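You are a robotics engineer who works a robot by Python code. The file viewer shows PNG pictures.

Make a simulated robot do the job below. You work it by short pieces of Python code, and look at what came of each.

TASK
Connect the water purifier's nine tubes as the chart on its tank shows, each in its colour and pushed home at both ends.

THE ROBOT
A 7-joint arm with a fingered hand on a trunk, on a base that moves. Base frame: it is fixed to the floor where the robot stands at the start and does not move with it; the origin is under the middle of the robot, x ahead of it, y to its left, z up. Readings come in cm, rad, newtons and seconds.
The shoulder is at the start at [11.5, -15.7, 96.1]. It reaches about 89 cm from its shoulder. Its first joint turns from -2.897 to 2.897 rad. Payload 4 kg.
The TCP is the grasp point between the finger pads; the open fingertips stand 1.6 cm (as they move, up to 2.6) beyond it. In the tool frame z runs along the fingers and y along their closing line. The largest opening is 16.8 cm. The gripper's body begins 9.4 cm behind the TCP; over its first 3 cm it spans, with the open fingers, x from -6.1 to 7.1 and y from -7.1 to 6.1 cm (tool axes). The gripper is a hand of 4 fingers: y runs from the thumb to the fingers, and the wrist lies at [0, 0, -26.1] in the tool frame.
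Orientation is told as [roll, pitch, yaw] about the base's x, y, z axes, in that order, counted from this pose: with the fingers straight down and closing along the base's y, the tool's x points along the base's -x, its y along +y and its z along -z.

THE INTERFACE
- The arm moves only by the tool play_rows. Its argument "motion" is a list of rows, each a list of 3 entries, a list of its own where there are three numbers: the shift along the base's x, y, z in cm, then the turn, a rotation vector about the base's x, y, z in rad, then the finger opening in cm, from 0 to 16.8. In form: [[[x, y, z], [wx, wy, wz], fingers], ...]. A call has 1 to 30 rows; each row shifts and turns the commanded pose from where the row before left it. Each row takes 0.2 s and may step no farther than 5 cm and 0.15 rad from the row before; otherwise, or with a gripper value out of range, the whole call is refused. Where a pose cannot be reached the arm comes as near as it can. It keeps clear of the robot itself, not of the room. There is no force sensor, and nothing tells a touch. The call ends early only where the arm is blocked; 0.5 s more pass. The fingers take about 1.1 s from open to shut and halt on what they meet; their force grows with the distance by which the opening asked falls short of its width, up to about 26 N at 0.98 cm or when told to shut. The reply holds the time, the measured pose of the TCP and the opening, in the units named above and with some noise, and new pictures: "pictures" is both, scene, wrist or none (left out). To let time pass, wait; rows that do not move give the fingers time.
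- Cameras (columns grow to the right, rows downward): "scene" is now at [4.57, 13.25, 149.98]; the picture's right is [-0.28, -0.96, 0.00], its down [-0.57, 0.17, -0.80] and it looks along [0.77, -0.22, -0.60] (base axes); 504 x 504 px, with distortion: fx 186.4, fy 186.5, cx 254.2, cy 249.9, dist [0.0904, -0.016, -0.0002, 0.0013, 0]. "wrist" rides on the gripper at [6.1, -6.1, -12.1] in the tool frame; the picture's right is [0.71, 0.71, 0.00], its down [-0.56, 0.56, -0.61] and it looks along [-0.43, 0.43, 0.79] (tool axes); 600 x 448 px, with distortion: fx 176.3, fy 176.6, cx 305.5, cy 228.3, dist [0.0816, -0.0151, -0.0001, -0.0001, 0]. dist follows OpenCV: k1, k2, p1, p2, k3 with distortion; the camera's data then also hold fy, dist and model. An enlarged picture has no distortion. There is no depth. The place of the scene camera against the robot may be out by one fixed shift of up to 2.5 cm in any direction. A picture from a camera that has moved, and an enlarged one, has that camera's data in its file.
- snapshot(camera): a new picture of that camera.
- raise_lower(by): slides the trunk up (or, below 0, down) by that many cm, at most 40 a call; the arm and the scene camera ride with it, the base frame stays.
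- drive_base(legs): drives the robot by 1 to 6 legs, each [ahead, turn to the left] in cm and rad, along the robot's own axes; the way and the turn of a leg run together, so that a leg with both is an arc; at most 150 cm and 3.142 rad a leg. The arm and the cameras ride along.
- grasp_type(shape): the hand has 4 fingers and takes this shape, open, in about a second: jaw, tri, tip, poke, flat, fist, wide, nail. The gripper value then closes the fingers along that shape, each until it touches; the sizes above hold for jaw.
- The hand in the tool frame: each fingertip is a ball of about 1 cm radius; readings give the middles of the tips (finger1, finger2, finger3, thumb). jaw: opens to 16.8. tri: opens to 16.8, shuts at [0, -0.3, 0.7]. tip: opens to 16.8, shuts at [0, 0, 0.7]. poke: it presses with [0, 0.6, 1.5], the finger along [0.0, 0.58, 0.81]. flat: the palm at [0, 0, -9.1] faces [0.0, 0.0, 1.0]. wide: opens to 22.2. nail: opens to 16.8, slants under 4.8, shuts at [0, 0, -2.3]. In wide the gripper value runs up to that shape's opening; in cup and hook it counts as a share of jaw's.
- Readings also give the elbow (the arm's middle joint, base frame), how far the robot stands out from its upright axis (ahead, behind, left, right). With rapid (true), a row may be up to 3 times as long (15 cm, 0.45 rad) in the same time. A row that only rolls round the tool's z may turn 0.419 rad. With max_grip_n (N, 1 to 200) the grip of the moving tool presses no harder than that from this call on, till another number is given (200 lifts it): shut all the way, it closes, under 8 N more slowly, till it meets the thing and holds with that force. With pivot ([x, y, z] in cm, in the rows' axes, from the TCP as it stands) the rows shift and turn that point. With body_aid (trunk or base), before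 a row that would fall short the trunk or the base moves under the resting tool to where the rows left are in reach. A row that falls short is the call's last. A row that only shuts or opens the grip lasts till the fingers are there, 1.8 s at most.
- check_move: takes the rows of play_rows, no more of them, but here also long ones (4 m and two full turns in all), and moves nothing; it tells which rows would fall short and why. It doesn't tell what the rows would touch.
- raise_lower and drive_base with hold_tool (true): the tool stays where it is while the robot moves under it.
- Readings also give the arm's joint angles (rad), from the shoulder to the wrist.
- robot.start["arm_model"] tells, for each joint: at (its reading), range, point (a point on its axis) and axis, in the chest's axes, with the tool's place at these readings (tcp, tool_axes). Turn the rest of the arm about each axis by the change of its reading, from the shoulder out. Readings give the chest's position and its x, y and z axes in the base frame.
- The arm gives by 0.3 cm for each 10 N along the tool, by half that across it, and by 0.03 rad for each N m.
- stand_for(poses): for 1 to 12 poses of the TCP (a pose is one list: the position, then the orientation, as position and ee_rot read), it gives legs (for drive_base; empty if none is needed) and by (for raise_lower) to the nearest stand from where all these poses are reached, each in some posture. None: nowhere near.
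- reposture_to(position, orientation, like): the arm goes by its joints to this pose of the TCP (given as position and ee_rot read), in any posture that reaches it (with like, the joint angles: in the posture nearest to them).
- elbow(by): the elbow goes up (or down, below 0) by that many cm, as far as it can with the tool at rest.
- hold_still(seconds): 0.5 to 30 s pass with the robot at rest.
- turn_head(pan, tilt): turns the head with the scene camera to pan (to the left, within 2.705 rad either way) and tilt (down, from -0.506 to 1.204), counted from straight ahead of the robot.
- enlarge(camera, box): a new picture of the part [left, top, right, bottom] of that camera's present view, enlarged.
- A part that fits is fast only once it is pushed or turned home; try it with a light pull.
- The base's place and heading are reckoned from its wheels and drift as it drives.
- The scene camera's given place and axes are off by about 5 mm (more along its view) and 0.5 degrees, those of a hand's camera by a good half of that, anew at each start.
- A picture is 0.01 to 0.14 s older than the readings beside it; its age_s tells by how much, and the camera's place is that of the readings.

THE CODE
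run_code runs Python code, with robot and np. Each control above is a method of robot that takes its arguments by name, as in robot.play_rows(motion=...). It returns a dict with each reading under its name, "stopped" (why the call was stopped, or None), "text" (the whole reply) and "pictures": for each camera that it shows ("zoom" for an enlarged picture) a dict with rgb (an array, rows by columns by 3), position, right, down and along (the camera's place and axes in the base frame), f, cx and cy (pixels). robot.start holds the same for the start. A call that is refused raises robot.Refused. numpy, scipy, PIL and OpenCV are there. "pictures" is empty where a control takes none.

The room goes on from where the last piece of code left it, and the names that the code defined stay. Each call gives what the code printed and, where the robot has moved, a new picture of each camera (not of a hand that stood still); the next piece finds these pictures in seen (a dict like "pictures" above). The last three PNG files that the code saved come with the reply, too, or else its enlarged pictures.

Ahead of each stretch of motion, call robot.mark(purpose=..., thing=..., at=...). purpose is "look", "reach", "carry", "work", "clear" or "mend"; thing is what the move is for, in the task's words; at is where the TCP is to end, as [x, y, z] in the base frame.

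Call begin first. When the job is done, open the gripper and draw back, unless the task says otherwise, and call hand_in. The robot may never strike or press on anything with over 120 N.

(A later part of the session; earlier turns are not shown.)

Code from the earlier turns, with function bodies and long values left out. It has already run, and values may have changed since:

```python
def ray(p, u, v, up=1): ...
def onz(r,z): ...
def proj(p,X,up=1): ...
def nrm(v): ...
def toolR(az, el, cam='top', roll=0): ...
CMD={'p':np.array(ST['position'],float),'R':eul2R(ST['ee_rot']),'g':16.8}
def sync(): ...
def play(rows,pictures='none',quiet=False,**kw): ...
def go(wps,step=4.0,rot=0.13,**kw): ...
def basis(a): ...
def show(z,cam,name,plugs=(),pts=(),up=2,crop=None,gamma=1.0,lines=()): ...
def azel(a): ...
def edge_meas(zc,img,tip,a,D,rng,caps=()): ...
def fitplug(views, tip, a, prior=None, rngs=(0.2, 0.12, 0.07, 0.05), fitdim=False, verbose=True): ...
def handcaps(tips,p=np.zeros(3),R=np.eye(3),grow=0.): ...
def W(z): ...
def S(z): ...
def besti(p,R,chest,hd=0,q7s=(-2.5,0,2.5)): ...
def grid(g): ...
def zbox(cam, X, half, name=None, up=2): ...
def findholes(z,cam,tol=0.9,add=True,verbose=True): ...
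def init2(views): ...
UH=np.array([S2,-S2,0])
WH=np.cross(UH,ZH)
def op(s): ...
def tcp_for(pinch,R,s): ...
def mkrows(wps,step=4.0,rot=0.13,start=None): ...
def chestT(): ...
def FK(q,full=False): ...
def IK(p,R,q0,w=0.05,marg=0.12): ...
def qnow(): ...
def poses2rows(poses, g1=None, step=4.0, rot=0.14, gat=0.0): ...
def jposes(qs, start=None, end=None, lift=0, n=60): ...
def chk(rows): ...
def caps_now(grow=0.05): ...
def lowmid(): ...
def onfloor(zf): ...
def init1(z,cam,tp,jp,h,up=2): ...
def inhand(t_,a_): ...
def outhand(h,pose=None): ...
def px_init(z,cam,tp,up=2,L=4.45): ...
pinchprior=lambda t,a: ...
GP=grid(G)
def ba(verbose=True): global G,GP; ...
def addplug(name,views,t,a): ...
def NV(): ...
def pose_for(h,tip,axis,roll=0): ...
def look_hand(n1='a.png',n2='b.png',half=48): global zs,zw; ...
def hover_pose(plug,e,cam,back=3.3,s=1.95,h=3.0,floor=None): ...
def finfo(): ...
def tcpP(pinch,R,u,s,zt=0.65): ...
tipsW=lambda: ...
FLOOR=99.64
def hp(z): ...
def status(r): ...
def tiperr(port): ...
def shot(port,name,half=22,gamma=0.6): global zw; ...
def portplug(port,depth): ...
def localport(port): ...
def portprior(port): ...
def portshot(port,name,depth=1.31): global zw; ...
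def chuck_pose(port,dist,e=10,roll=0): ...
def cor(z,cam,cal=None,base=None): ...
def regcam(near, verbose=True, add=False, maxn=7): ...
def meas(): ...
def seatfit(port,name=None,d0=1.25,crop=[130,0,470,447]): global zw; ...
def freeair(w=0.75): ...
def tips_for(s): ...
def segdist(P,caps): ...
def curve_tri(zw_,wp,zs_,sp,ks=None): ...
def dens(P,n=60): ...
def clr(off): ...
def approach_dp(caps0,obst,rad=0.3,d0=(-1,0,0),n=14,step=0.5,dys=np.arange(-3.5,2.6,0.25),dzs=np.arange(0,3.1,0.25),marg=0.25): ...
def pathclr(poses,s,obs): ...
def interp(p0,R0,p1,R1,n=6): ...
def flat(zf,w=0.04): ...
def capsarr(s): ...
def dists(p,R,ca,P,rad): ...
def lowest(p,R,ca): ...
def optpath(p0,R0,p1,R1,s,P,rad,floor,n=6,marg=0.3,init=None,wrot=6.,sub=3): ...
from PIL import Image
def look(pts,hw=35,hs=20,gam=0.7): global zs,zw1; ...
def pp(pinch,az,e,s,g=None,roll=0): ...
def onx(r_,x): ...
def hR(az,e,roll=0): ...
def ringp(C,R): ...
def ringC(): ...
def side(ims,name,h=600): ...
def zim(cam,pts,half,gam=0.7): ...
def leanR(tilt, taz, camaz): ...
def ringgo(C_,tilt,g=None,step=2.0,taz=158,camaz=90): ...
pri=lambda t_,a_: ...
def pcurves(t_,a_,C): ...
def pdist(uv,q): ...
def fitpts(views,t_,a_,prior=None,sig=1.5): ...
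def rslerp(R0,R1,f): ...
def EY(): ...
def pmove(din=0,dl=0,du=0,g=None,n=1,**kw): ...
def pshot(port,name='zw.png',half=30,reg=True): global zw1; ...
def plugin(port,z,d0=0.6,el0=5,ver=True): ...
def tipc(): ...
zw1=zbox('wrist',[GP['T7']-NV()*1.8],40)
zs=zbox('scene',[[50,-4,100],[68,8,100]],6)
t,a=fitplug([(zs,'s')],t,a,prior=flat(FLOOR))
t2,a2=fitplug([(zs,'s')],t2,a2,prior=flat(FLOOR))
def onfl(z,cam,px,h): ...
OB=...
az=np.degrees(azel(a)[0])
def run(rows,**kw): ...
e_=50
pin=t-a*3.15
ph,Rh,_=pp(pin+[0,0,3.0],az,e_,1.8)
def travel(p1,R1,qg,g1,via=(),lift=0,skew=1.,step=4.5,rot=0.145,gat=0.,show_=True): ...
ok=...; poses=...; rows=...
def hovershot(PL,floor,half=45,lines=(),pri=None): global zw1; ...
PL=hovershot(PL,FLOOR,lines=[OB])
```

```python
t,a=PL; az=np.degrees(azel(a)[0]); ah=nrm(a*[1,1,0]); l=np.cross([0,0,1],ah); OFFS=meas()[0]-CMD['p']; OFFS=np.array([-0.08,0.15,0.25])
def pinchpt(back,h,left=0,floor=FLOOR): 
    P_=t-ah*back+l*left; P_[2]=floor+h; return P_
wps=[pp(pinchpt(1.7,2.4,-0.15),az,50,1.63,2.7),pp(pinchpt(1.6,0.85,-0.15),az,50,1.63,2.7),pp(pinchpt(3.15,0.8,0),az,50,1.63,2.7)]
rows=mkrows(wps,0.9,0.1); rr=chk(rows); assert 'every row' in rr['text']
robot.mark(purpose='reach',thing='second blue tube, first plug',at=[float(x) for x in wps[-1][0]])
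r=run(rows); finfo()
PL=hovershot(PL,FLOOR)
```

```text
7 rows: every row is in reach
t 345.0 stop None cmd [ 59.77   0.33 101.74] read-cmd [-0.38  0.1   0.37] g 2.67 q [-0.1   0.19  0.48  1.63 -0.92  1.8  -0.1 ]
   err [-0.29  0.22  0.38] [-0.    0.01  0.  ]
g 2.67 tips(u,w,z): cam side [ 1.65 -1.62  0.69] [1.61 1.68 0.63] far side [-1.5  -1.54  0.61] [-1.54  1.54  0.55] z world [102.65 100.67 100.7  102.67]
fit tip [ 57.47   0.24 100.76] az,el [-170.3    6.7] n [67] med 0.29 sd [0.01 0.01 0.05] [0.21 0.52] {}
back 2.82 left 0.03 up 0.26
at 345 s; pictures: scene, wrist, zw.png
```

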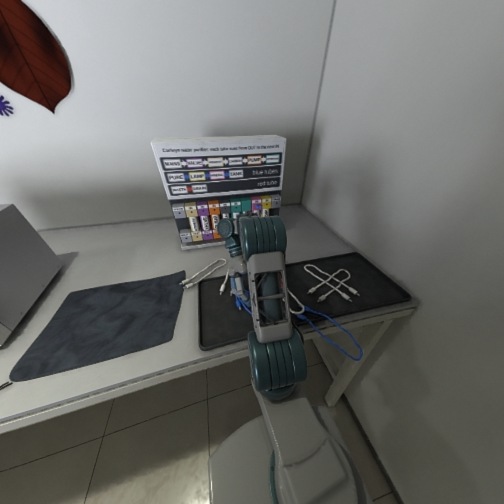

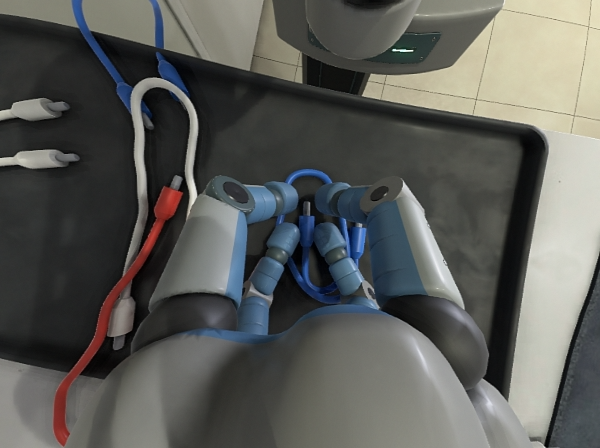

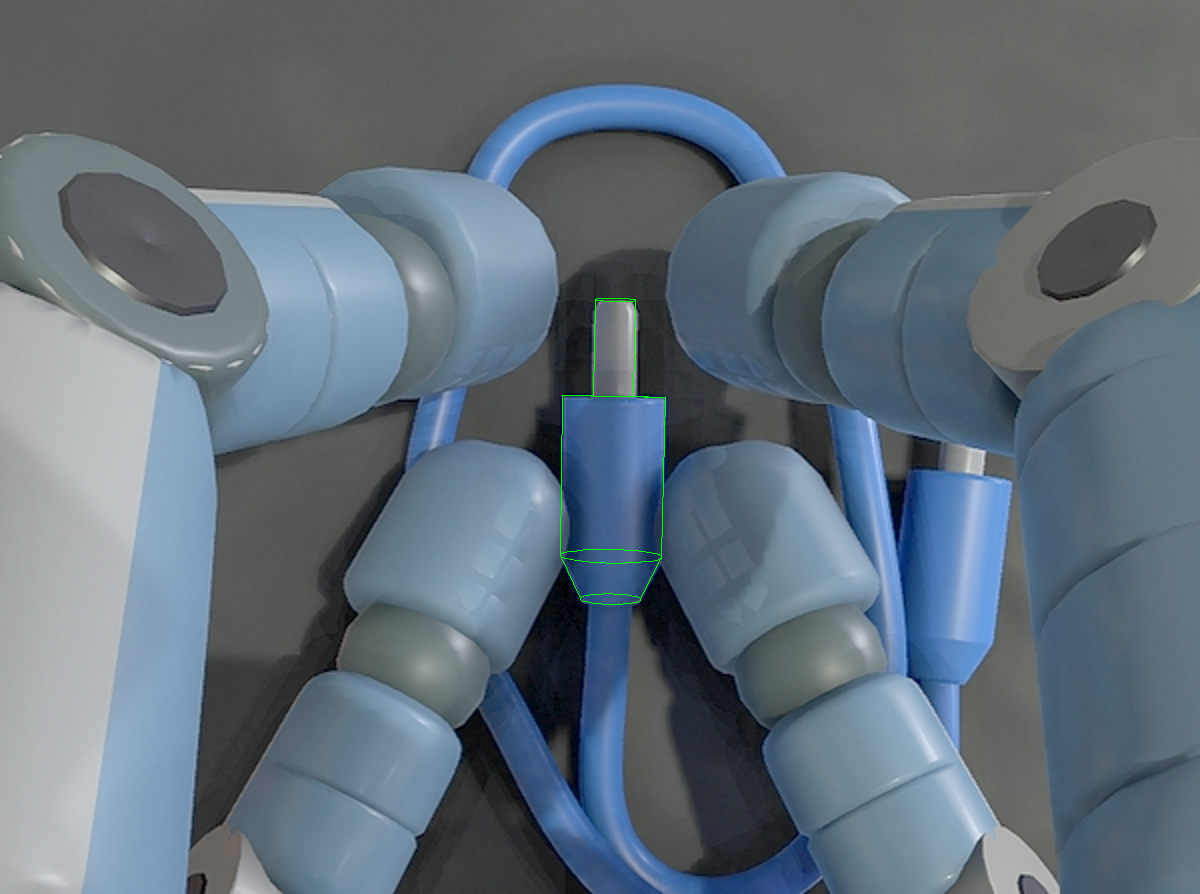

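```python
r=play([[(-ah*0.35+[0,0,0.05]).tolist(),[0,0,0],2.7]],quiet=True)
r=play([[[0,0,0],[0,0,0],1.1]],max_grip_n=4); finfo()
def gripshot(t,a,half=30,pri=None):
    global zw1
    zw1=zbox('wrist',[t-a*2.0],half); t,a=fitplug([(zw1,'w',caps_now(-0.08))],t,a,prior=pri,rngs=(.2,.12,.07,.05))
    d=lowmid()-t; l=nrm(np.cross([0,0,1],a)); h=inhand(t,a)
    print('back %.2f left %.2f up %.2f'%(-d@a,d@l,d@np.cross(a,l)),'tip uwz',np.array([h[0]@UH,h[0]@WH,h[0][2]]),'theta %.1f lat %.1f'%(np.degrees(np.arctan2(h[1]@UH,h[1][2])),np.degrees(h[1]@WH)))
    show(zw1,'w','zw.png',[(t,a)],gamma=0.6); return t,a
PL=gripshot(*PL)
```

```text
t 347.1 stop None cmd [ 60.12   0.39 101.79] read-cmd [-0.21  0.19  0.32] g 1.34 q [-0.12  0.21  0.49  1.61 -0.89  1.81 -0.13]
   err [-0.17  0.1   0.3 ] [-0.  0.  0.]
g 1.34 tips(u,w,z): cam side [ 0.89 -0.91  0.42] [0.86 0.91 0.49] far side [-1.36 -1.33  0.75] [-1.27  1.22  0.67] z world [102.34 100.64 100.76 102.27]
fit tip [ 58.12   0.43 103.5 ] az,el [-168.7   32.5] n [19] med 0.8 sd [0.02 0.01 0.11] [0.59 1.15] {}
back 3.48 left 0.26 up -1.10 tip uwz [ 2.29 -0.28  0.08] theta 82.3 lat 0.6
at 347 s; pictures: scene, wrist, zw.png
```

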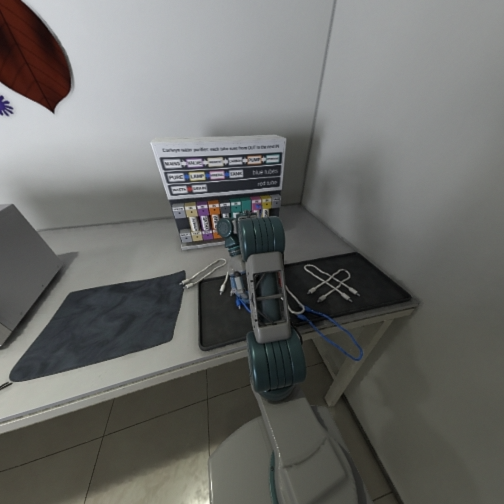

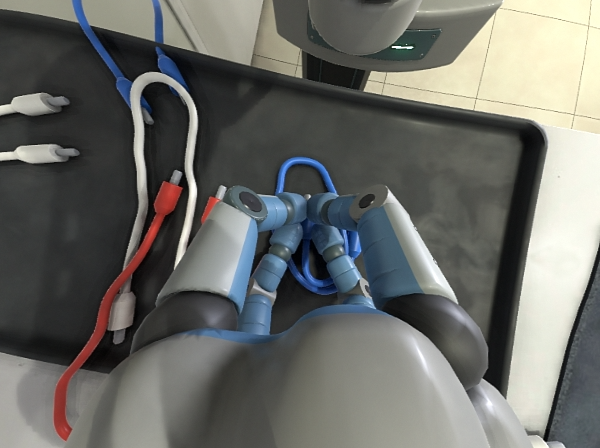

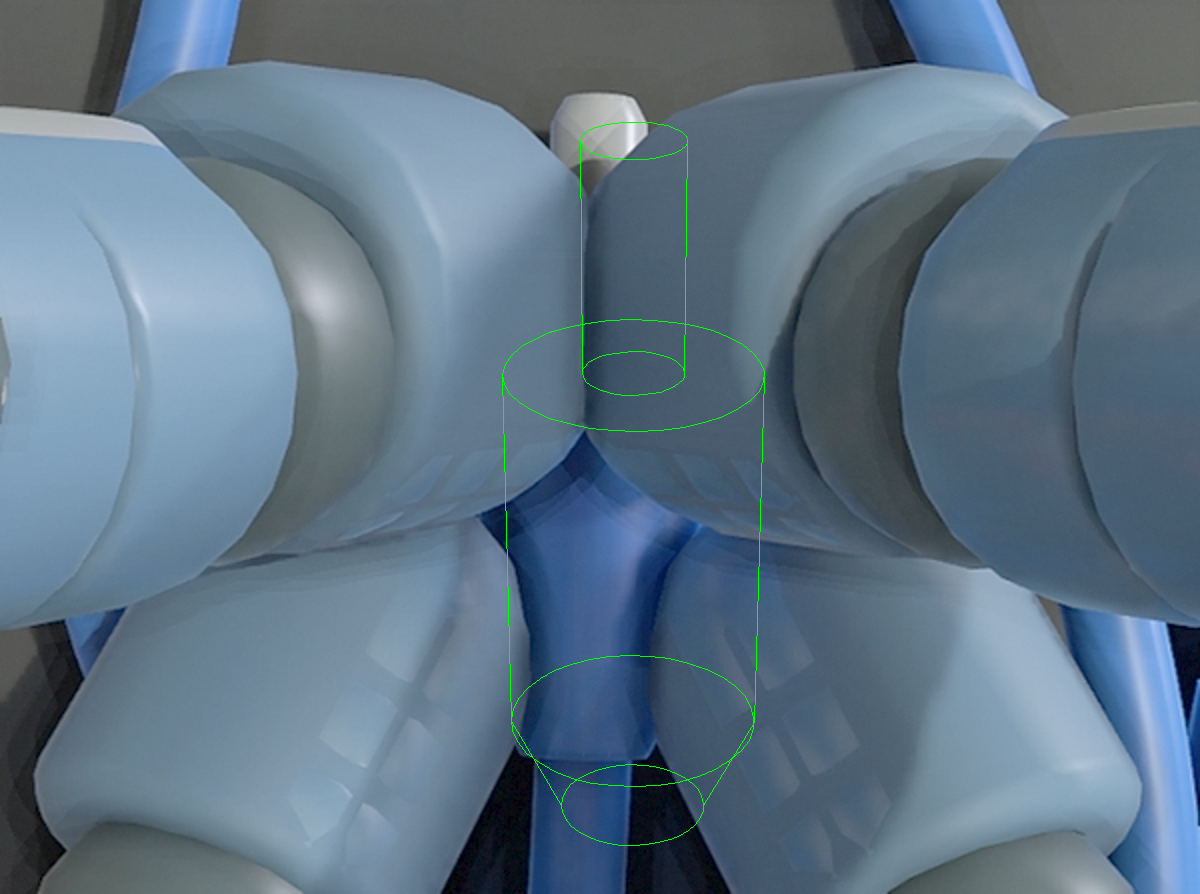

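```python
r=play([[[0,0,0],[0,0,0],2.7],[(ah*0.45).tolist(),[0,0,0],2.7]]); finfo()
PL=hovershot((t+ah*0.2,a),FLOOR)
```

```text
t 348.4 stop None cmd [ 59.68   0.31 101.79] read-cmd [-0.06  0.25  0.44] g 2.68 q [-0.1   0.19  0.48  1.63 -0.92  1.8  -0.1 ]
   err [-0.09  0.15  0.3 ] [-0.  0.  0.]
g 2.68 tips(u,w,z): cam side [ 1.67 -1.61  0.68] [1.64 1.65 0.72] far side [-1.61 -1.61  0.67] [-1.6   1.61  0.71] z world [102.64 100.53 100.52 102.6 ]
fit tip [ 57.41   0.11 100.31] az,el [-167.6    0. ] n [62] med 0.42 sd [0.01 0.01 0.06] [0.24 0.83] {}
back 2.99 left 0.15 up 0.22
at 348 s; pictures: scene, wrist, zw.png
```

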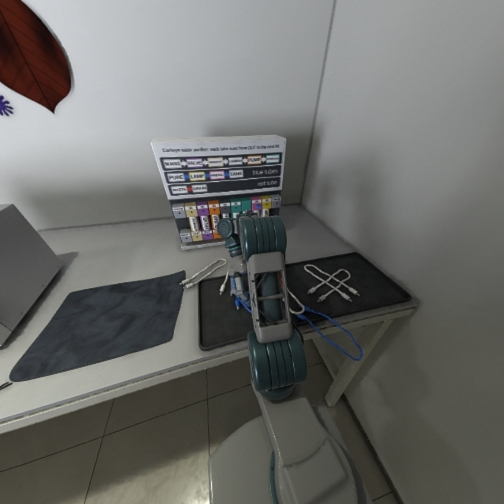

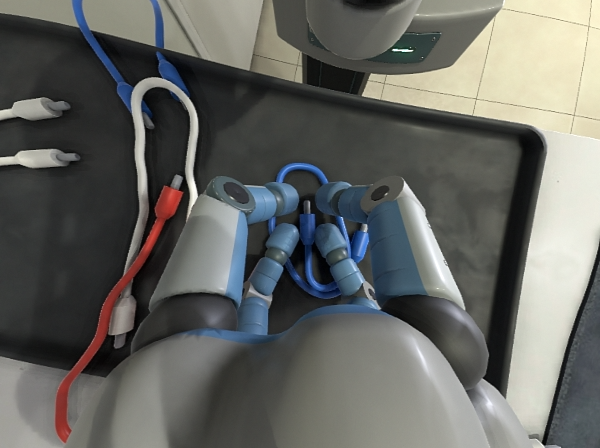

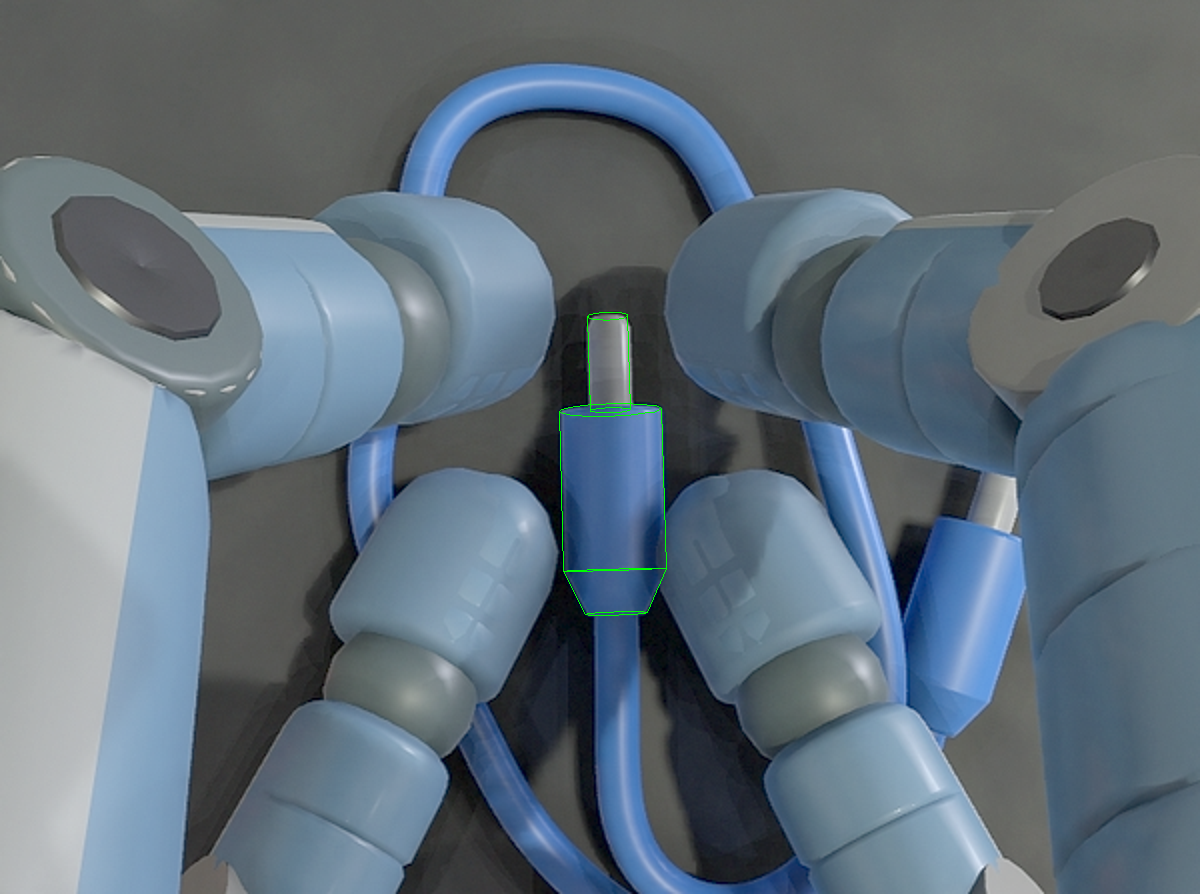

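```python
t,a=PL
r=play([[(ah*0.14-l*0.1).tolist(),[0,0,0],2.7],[[0,0,0],[0,0,0],0.9]],max_grip_n=8); finfo()
PL=gripshot(t+ah*0.3,a,pri=lambda t_,a_:[(a_[2]-0.03)/0.05])
```

```text
t 349.6 stop None cmd [ 59.52   0.38 101.79] read-cmd [-0.05  0.09  0.32] g 1.39 q [-0.09  0.18  0.48  1.64 -0.93  1.8  -0.08]
   err [-0.16  0.02  0.22] [-0.  0.  0.]
g 1.39 tips(u,w,z): cam side [ 0.7  -0.7   0.35] [0.67 0.7  0.38] far side [-1.33 -1.24  0.76] [-1.28  1.21  0.72] z world [102.19 100.57 100.64 102.15]
fit tip [ 57.15   0.19 100.93] az,el [-171.4   11.7] n [15] med 0.42 sd [0.01 0.01 0.07] [0.23 0.92] {}
back 2.75 left 0.09 up 0.24 tip uwz [ 0.99 -0.2   2.26] theta 61.5 lat -2.0
at 350 s; pictures: scene, wrist, zw.png
```

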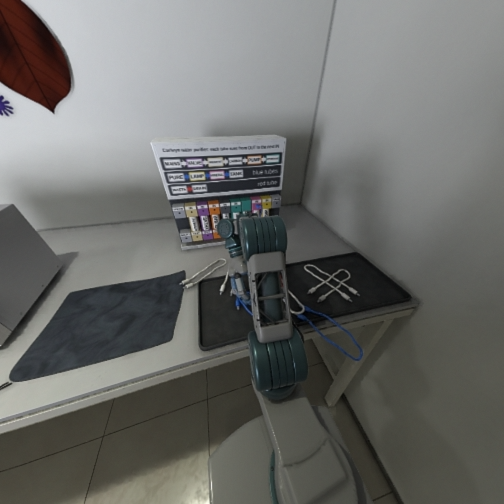

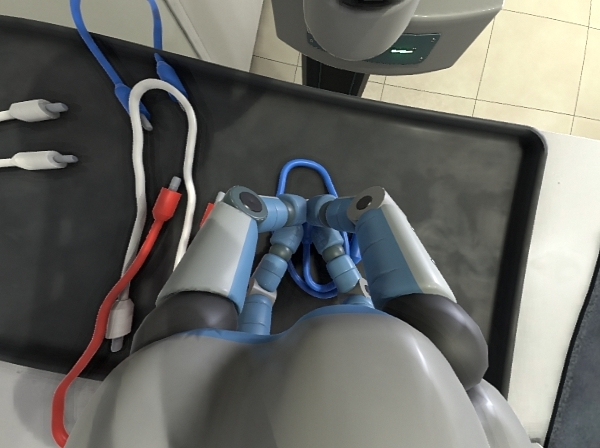

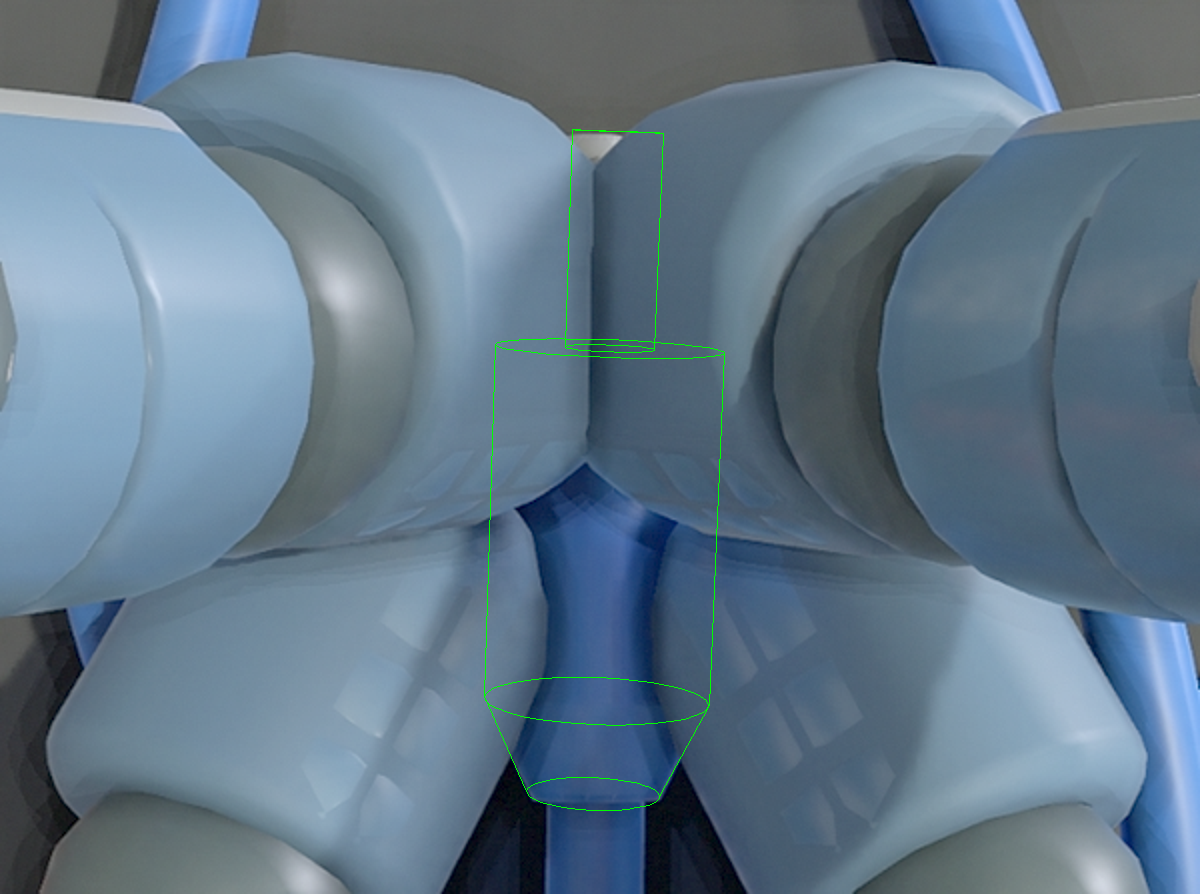

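```python
robot.mark(purpose='carry',thing='second blue tube, first plug to TANK',at=[float(x) for x in GP['T9']-NV()*4])
HAND=inhand(*PL)
r=go([(CMD['p']+[0,0,1.0],None,None,0.5),(CMD['p']+[1,0,5.0],None,None,2)]); finfo()
tH,aH=outhand(HAND); zw1=zbox('wrist',[tH-aH*2.0],24); show(zw1,'w','zw.png',gamma=0.55)
zs=zbox('scene',[tH,[60,2,100]],20); show(zs,'s','zs.png',gamma=0.7)
```

```text
t 351.0 stop None cmd [ 60.52   0.38 106.79] read-cmd [0.09 0.23 0.36] g 1.35 q [-0.27  0.38  0.41  1.51 -0.54  1.95 -0.51]
   err [0.   0.26 0.23] [-0.  0.  0.]
g 1.35 tips(u,w,z): cam side [ 0.7  -0.7   0.35] [0.74 0.75 0.44] far side [-1.33 -1.24  0.76] [-1.28  1.21  0.72] z world [107.2  105.58 105.65 107.16]
at 351 s; pictures: scene, wrist, zw.png, zs.png
```

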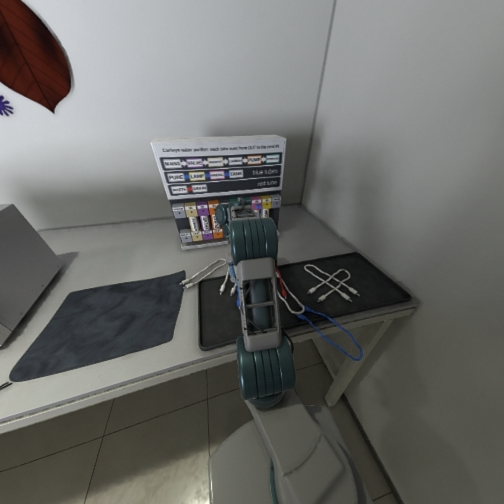

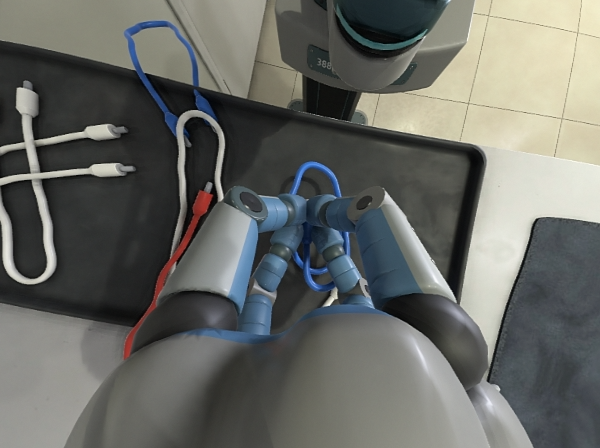

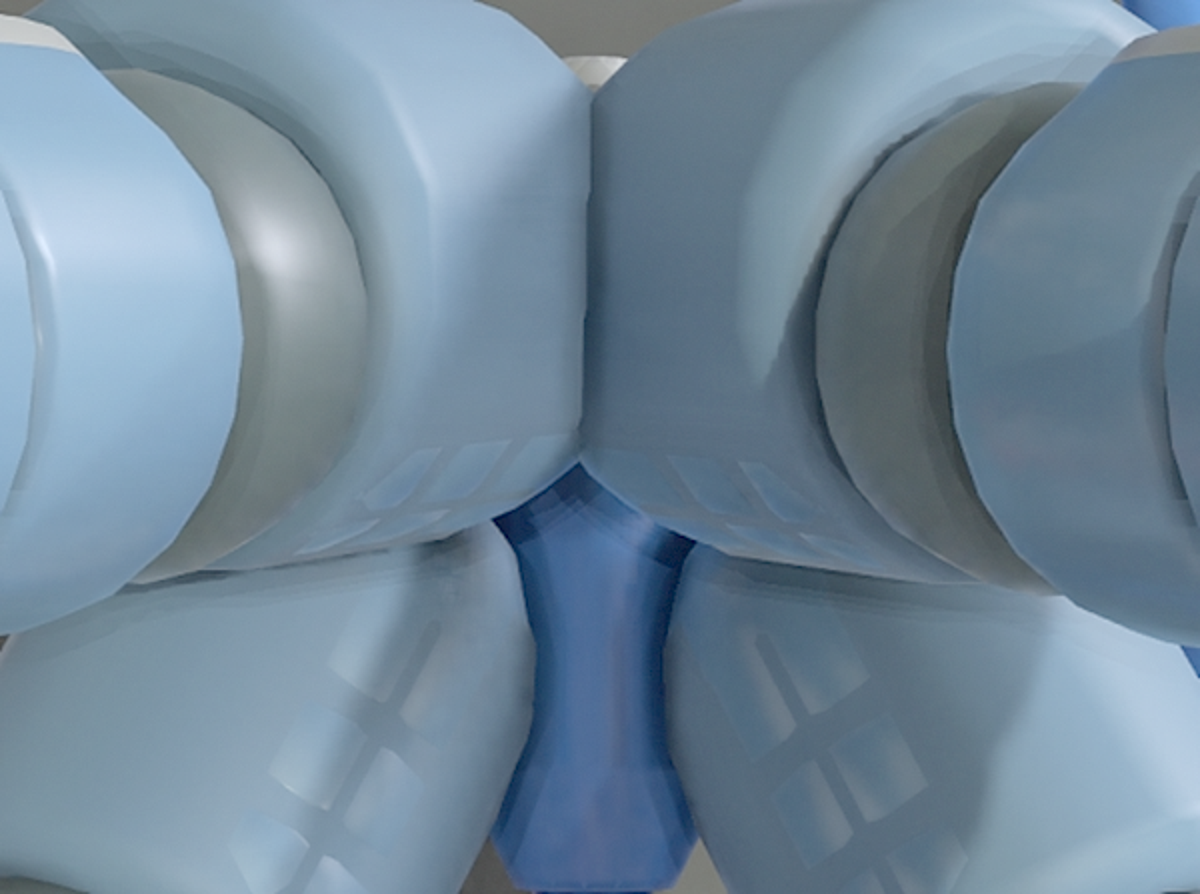

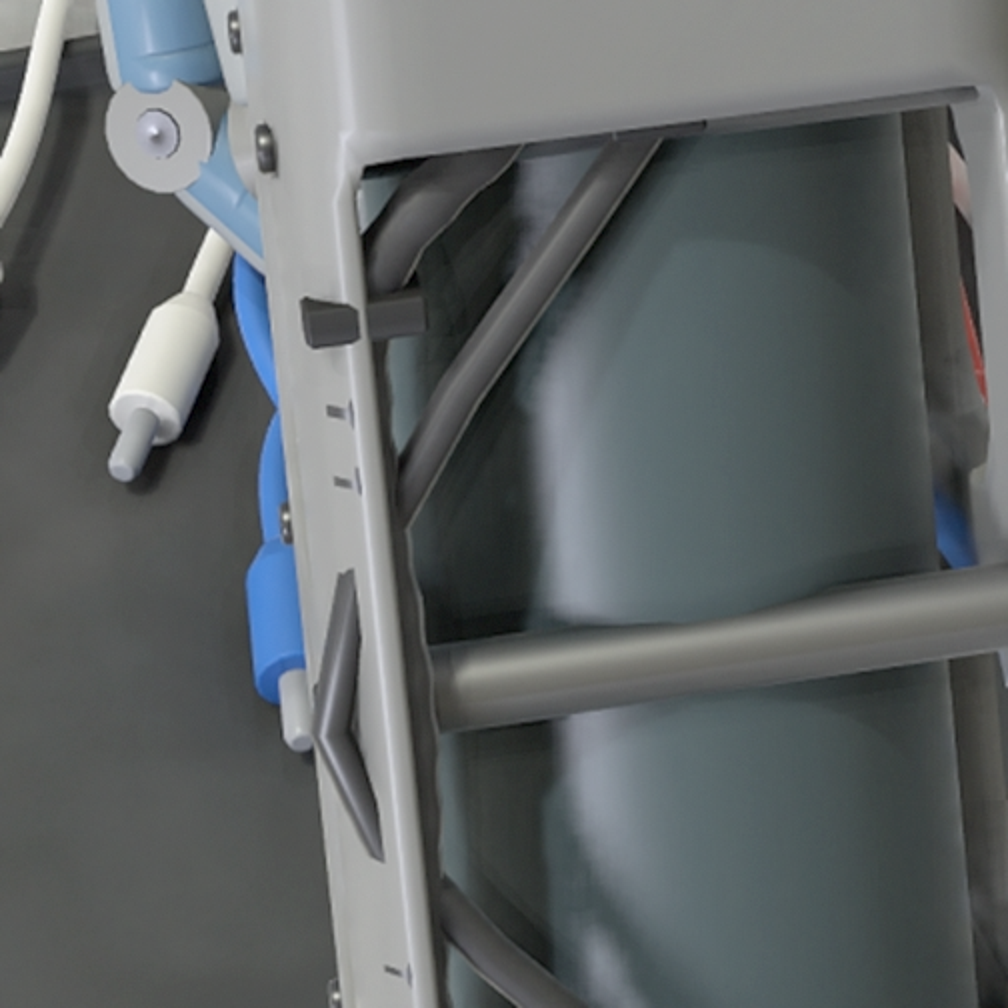

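```python
def hprint(t,a):
    d=lowmid()-t; l=nrm(np.cross([0,0,1],a)); h=inhand(t,a)
    print('back %.2f left %.2f up %.2f'%(-d@a,d@l,d@np.cross(a,l)),'tip uwz',np.array([h[0]@UH,h[0]@WH,h[0][2]]),'theta %.1f lat %.1f'%(np.degrees(np.arctan2(h[1]@UH,h[1][2])),np.degrees(h[1]@WH))); return h
zw1=zbox('wrist',[tH-aH*2.0],27); 
im=show(zw1,'w','zw.png',gamma=0.5)
g_=np.asarray(im).astype(float); 
from PIL import ImageOps
c1=im.crop([450,40,750,240]).resize((900,600),Image.BICUBIC); c2=im.crop([450,660,750,894]).resize((900,702),Image.BICUBIC)
o=Image.new('RGB',(900,1302)); o.paste(ImageOps.autocontrast(c1),(0,0)); o.paste(ImageOps.autocontrast(c2),(0,600)); o.save('c.png')
```

```text
at 351 s; pictures: zw.png, c.png
```

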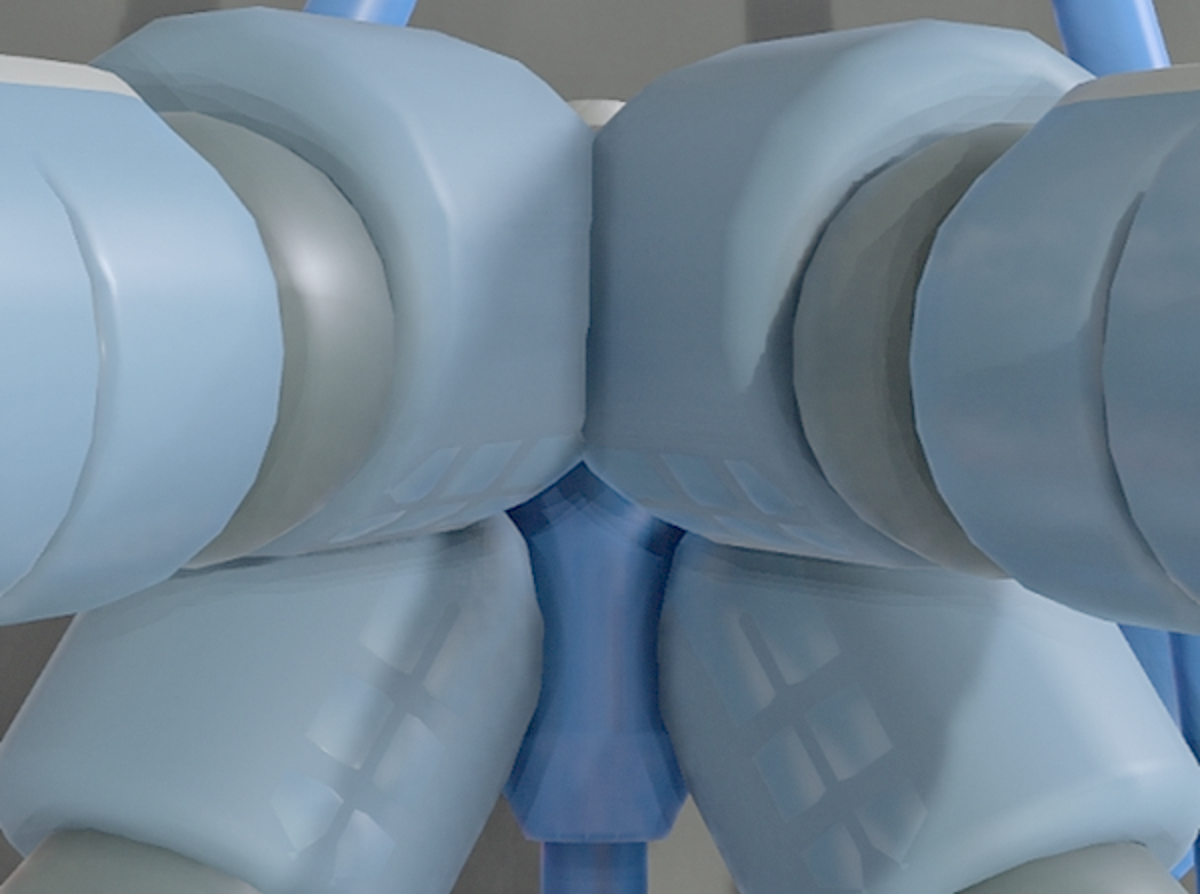

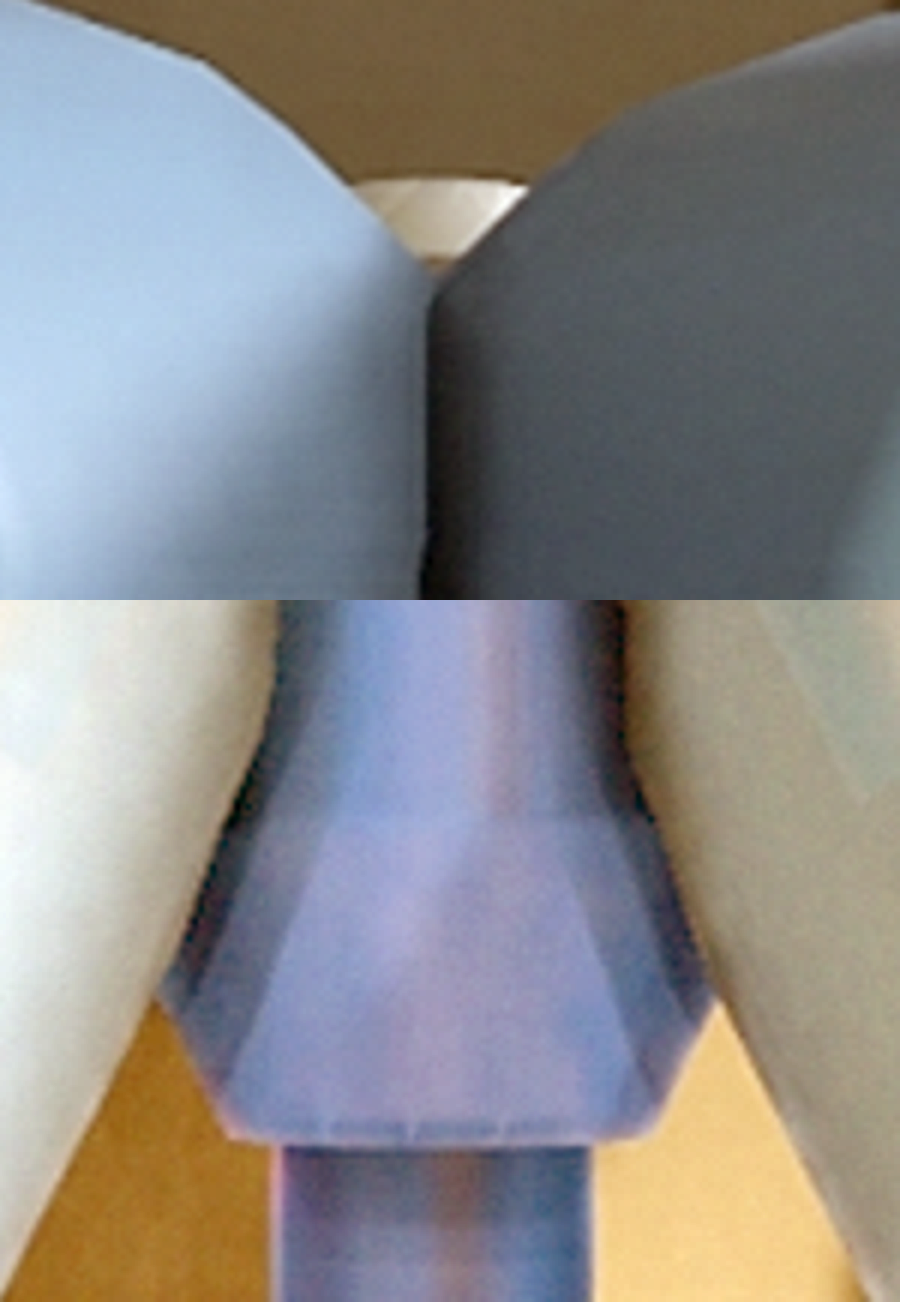

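```python
pts=[('tip',(597,99.5)),('rear',(600,732)),('rear',(560,732)),('end',(598,842)),('end',(560,841.5)),('end',(640,841)),('cone',(508,800)),('cone',(525,836)),('cone',(688,798)),('cone',(669,836))]
p_,R_=meas(); zc=cor(zw1,'w')
def tipx(px,sg=3): return lambda t_,a_:[(proj(zc,t_,2)[0]-px)/sg]
t0,a0=outhand((np.array(UH*1.0-WH*0.08+[0,0,2.5]),nrm(UH*np.sin(.92)+np.array([0,0,np.cos(.92)]))))
t,a=fitpts([(zw1,'w',pts)],t0,a0,prior=tipx(596.5)); HAND=hprint(t,a)
show(zw1,'w','zw.png',[(t,a)],gamma=0.5)
for ro in (0,-25,-40,25):
    p3,R3=pose_for(HAND,GP['T9']-NV()*1.5,NV(),ro); print(ro,p3,R3[:,2],IK(p3,R3,[0.5,-0.3,0.3,1.3,0,0.7,2.2]))
```

```text
fit [ 58.25   0.29 105.71] [-169.4    3.7] res [ 0.1 -1.1 -0.8  1.   1.4  1.3 -1.1 -1.   0.7  1.4  0.1] sd [0.   0.02 0.04] [0.25 0.55]
back 2.82 left 0.06 up 0.08 tip uwz [ 0.92 -0.07  2.48] theta 53.6 lat 0.1
0 [ 94.91 -23.1  120.61] [ 0.59 -0.03 -0.8 ] (array([ 0.5 , -0.12,  0.75,  0.46, -0.51,  1.22,  2.58]), 1.44)
-25 [ 94.93 -22.49 120.44] [ 0.58 -0.37 -0.73] (array([ 0.15, -0.01,  0.64,  0.7 ,  0.56,  1.02,  1.51]), 0.0)
-40 [ 94.95 -22.18 120.22] [ 0.57 -0.54 -0.61] (array([ 0.12, -0.1 ,  0.59,  0.9 ,  0.79,  0.72,  1.33]), 0.0)
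25 [ 94.89 -23.72 120.51] [ 0.61  0.31 -0.73] (array([ 0.61, -0.06,  0.69,  0.73, -0.91,  0.81,  2.98]), 4.55)
at 351 s; pictures: zw.png
```

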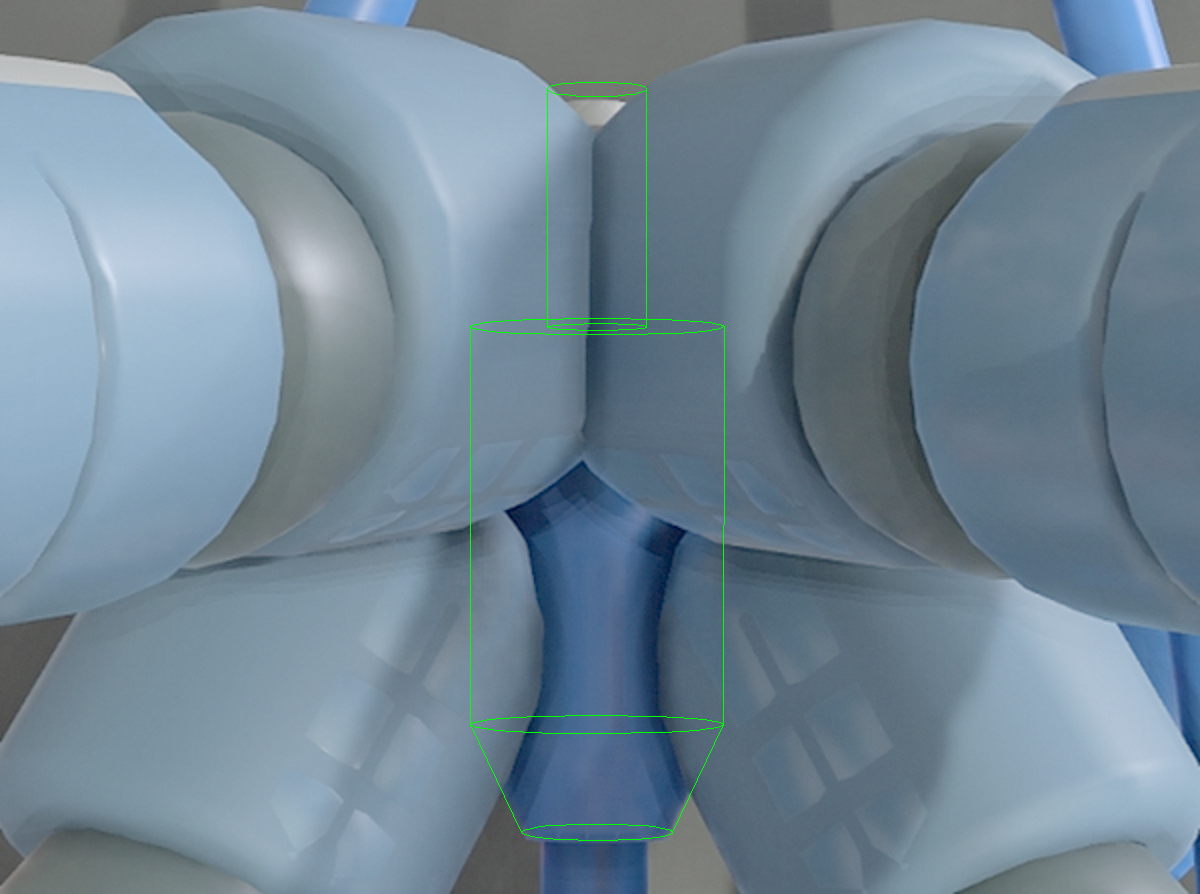

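```python
_pc=pcurves
def pcurves(t_,a_,C):
    c=_pc(t_,a_,C); o=dict(c); nearidx=np.r_[176:241,1:65]
    for k in ('tip','front','rear','end'): o[k]=[c[k][0][nearidx]]
    o['endf']=[c['end'][0][56:185]]
    a_=nrm(a_); v=nrm((C-t_)-a_*((C-t_)@a_)); w=np.cross(a_,v); th=np.linspace(-1.7,1.7,60)[:,None]; o['tip']=[t_+0.19*(np.cos(th)*v+np.sin(th)*w)]
    return o
pts=[('tip',(597,99.5)),('rear',(600,732)),('rear',(560,732)),('end',(598,842)),('end',(560,841.5)),('end',(640,841)),('cone',(508,800)),('cone',(525,836)),('cone',(688,798)),('cone',(669,836))]
th=lambda a_:np.degrees(np.arctan2((R_.T@a_)@UH,(R_.T@a_)[2]))
t,a=fitpts([(zw1,'w',pts)],t0,a0,prior=lambda t_,a_:tipx(596.5)(t_,a_)+[(th(a_)-53)/2.5]); HAND=hprint(t,a)
show(zw1,'w','zw.png',[(t,a)],gamma=0.5)
```

```text
fit [ 58.26   0.29 105.36] [-169.4    2.1] res [-0.  -1.  -0.8  1.1  1.3  1.1 -0.9 -1.   0.6  1.3  0.1 -0.4] sd [0.   0.02 0.04] [0.26 0.61]
back 2.80 left 0.06 up 0.35 tip uwz [ 0.68 -0.07  2.74] theta 52.0 lat 0.1
at 351 s; pictures: zw.png
```

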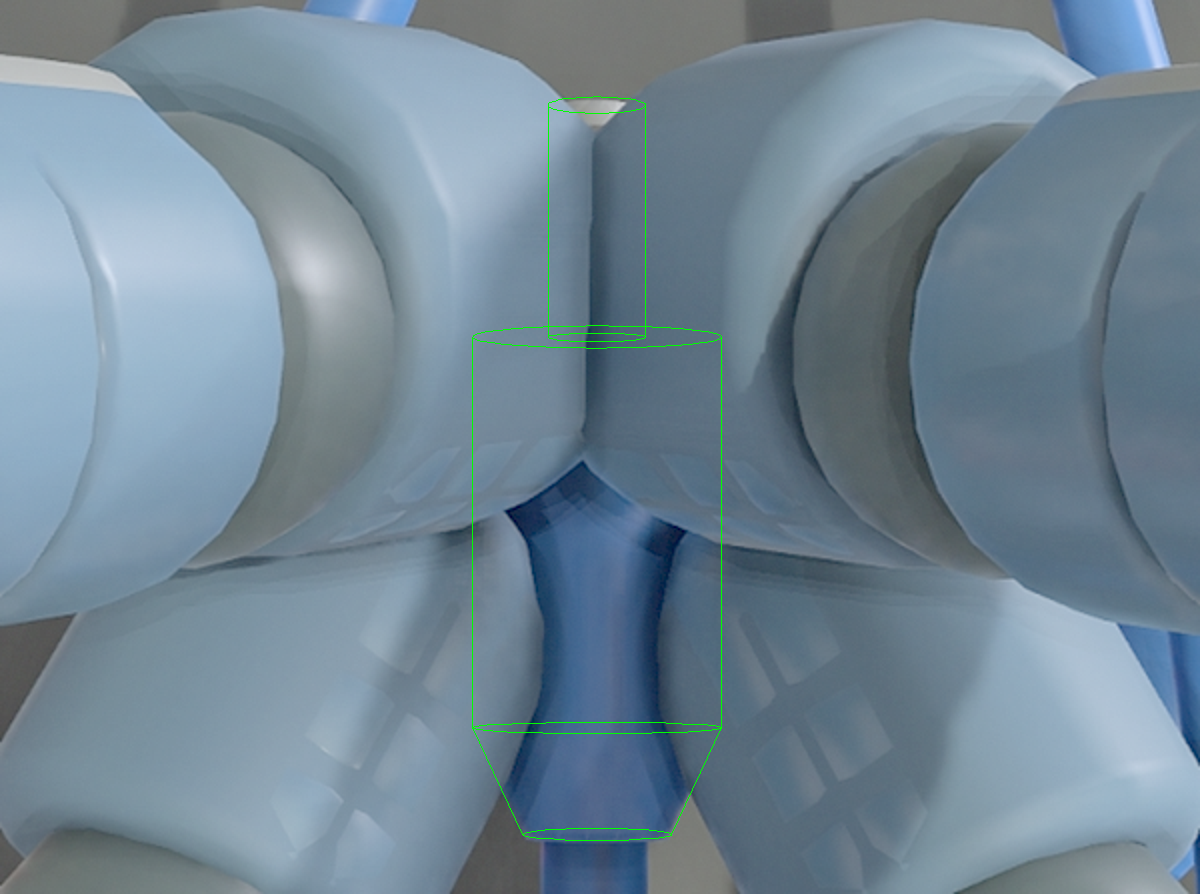

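```python
OFFS=np.array([0.,0.17,0.33])
p3,R3=pose_for(HAND,GP['T9']-NV()*2.0,NV(),-32); p3=p3-OFFS
q0=qnow(); q1,er=IK(p3,R3,[0.3,-0.2,0.5,1.0,0.6,0.8,1.4])
pm,Rm=FK(q0*0.68+q1*0.32); print(pm,Rm[:,2])
rows,poses,ok=travel(p3,R3,q1,None,lift=7,skew=0.6)
```

```text
[ 74.05  -0.57 104.87] [-0.22  0.02 -0.98]
q1 [ 0.25 -0.21  0.53  0.95  0.64  0.81  1.48] 0.0
[[60.5, 0.4, 106.8], [65.4, 0.7, 110.8], [70.9, 0.1, 111.5], [76.5, -1.6, 111.7], [82.0, -4.3, 112.2], [86.9, -7.9, 113.3], [90.8, -12.3, 115.0], [93.4, -17.2, 117.4], [94.4, -22.3, 120.3]]
lowest [104.1, 108.1, 109.0, 109.7, 110.4, 111.1, 112.5, 114.4, 116.9]
24 rows: would fall short: row 19, 20, 21, 22, 23, 24 (row 19: joint 4 at its end (1 is at the shoulder); short by 0.4 cm and 0.017 rad; another posture of the arm reaches the last pose; with body_aid the robot looks for a place from which
at 351 s; pictures: scene, wrist
```

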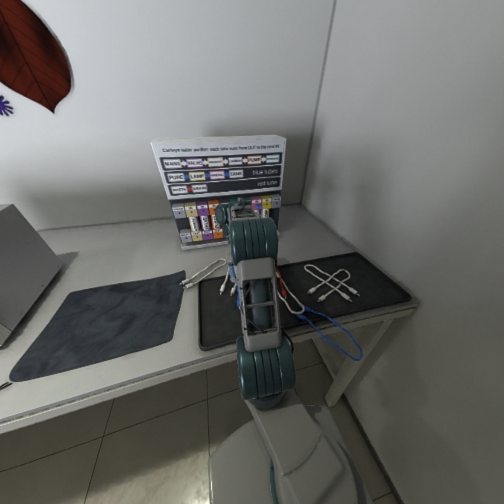

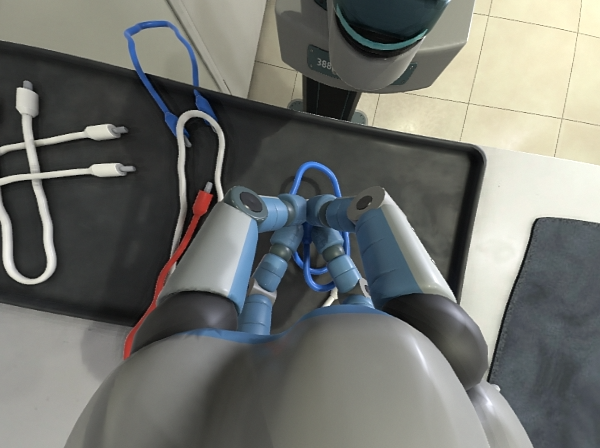

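```python
via=[(np.array([67.,-2,115.]),FK(q0*0.62+q1*0.38)[1]),(np.array([83.,-19.5,118.5]),FK(q0*0.12+q1*0.88)[1])]
rows,poses,ok=travel(p3,R3,q1,None,via=via,lift=0,step=4.0,rot=0.135)
assert ok
robot.mark(purpose='carry',thing='second blue tube, first plug to TANK',at=[float(x) for x in p3])
r=run(rows); finfo()
e=pshot('T9',half=40)
zs=zbox('scene',[GP['T9'],GP['B8'],[88,-25,105]],15); show(zs,'s','zs.png',gamma=0.7)
```

```text
q1 [ 0.25 -0.21  0.53  0.95  0.64  0.81  1.48] 0.0
[[60.5, 0.4, 106.8], [63.8, -0.6, 111.6], [67.0, -2.2, 114.7], [71.6, -4.9, 114.9], [77.2, -10.1, 115.5], [81.4, -15.7, 117.0], [83.0, -19.5, 118.4], [87.2, -21.8, 120.0], [94.4, -22.3, 120.3]]
lowest [104.1, 109.1, 112.7, 113.0, 113.3, 114.2, 115.4, 116.8, 116.9]
27 rows: every row is in reach
t 357.6 stop None cmd [ 94.44 -22.34 120.26] read-cmd [-0.03  0.07  0.46] g 1.24 q [-0.15  0.37  0.57  0.85  0.47  0.87  1.47]
   err [0.03 0.15 0.46] [-0.    0.    0.01]
g 1.24 tips(u,w,z): cam side [ 0.81 -0.76  0.42] [0.78 0.83 0.57] far side [-0.91 -0.81  0.43] [-0.88  0.91  0.49] z world [121.24 120.37 119.42 120.28]
reg ['T9', 'T8'] [-0.06 -0.14 -0.  ] sd [0.02 0.03 0.06] rms 0.6
tip-port [-2.01 -0.14  0.1 ]
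at 358 s; pictures: scene, wrist, zw.png, zs.png
```

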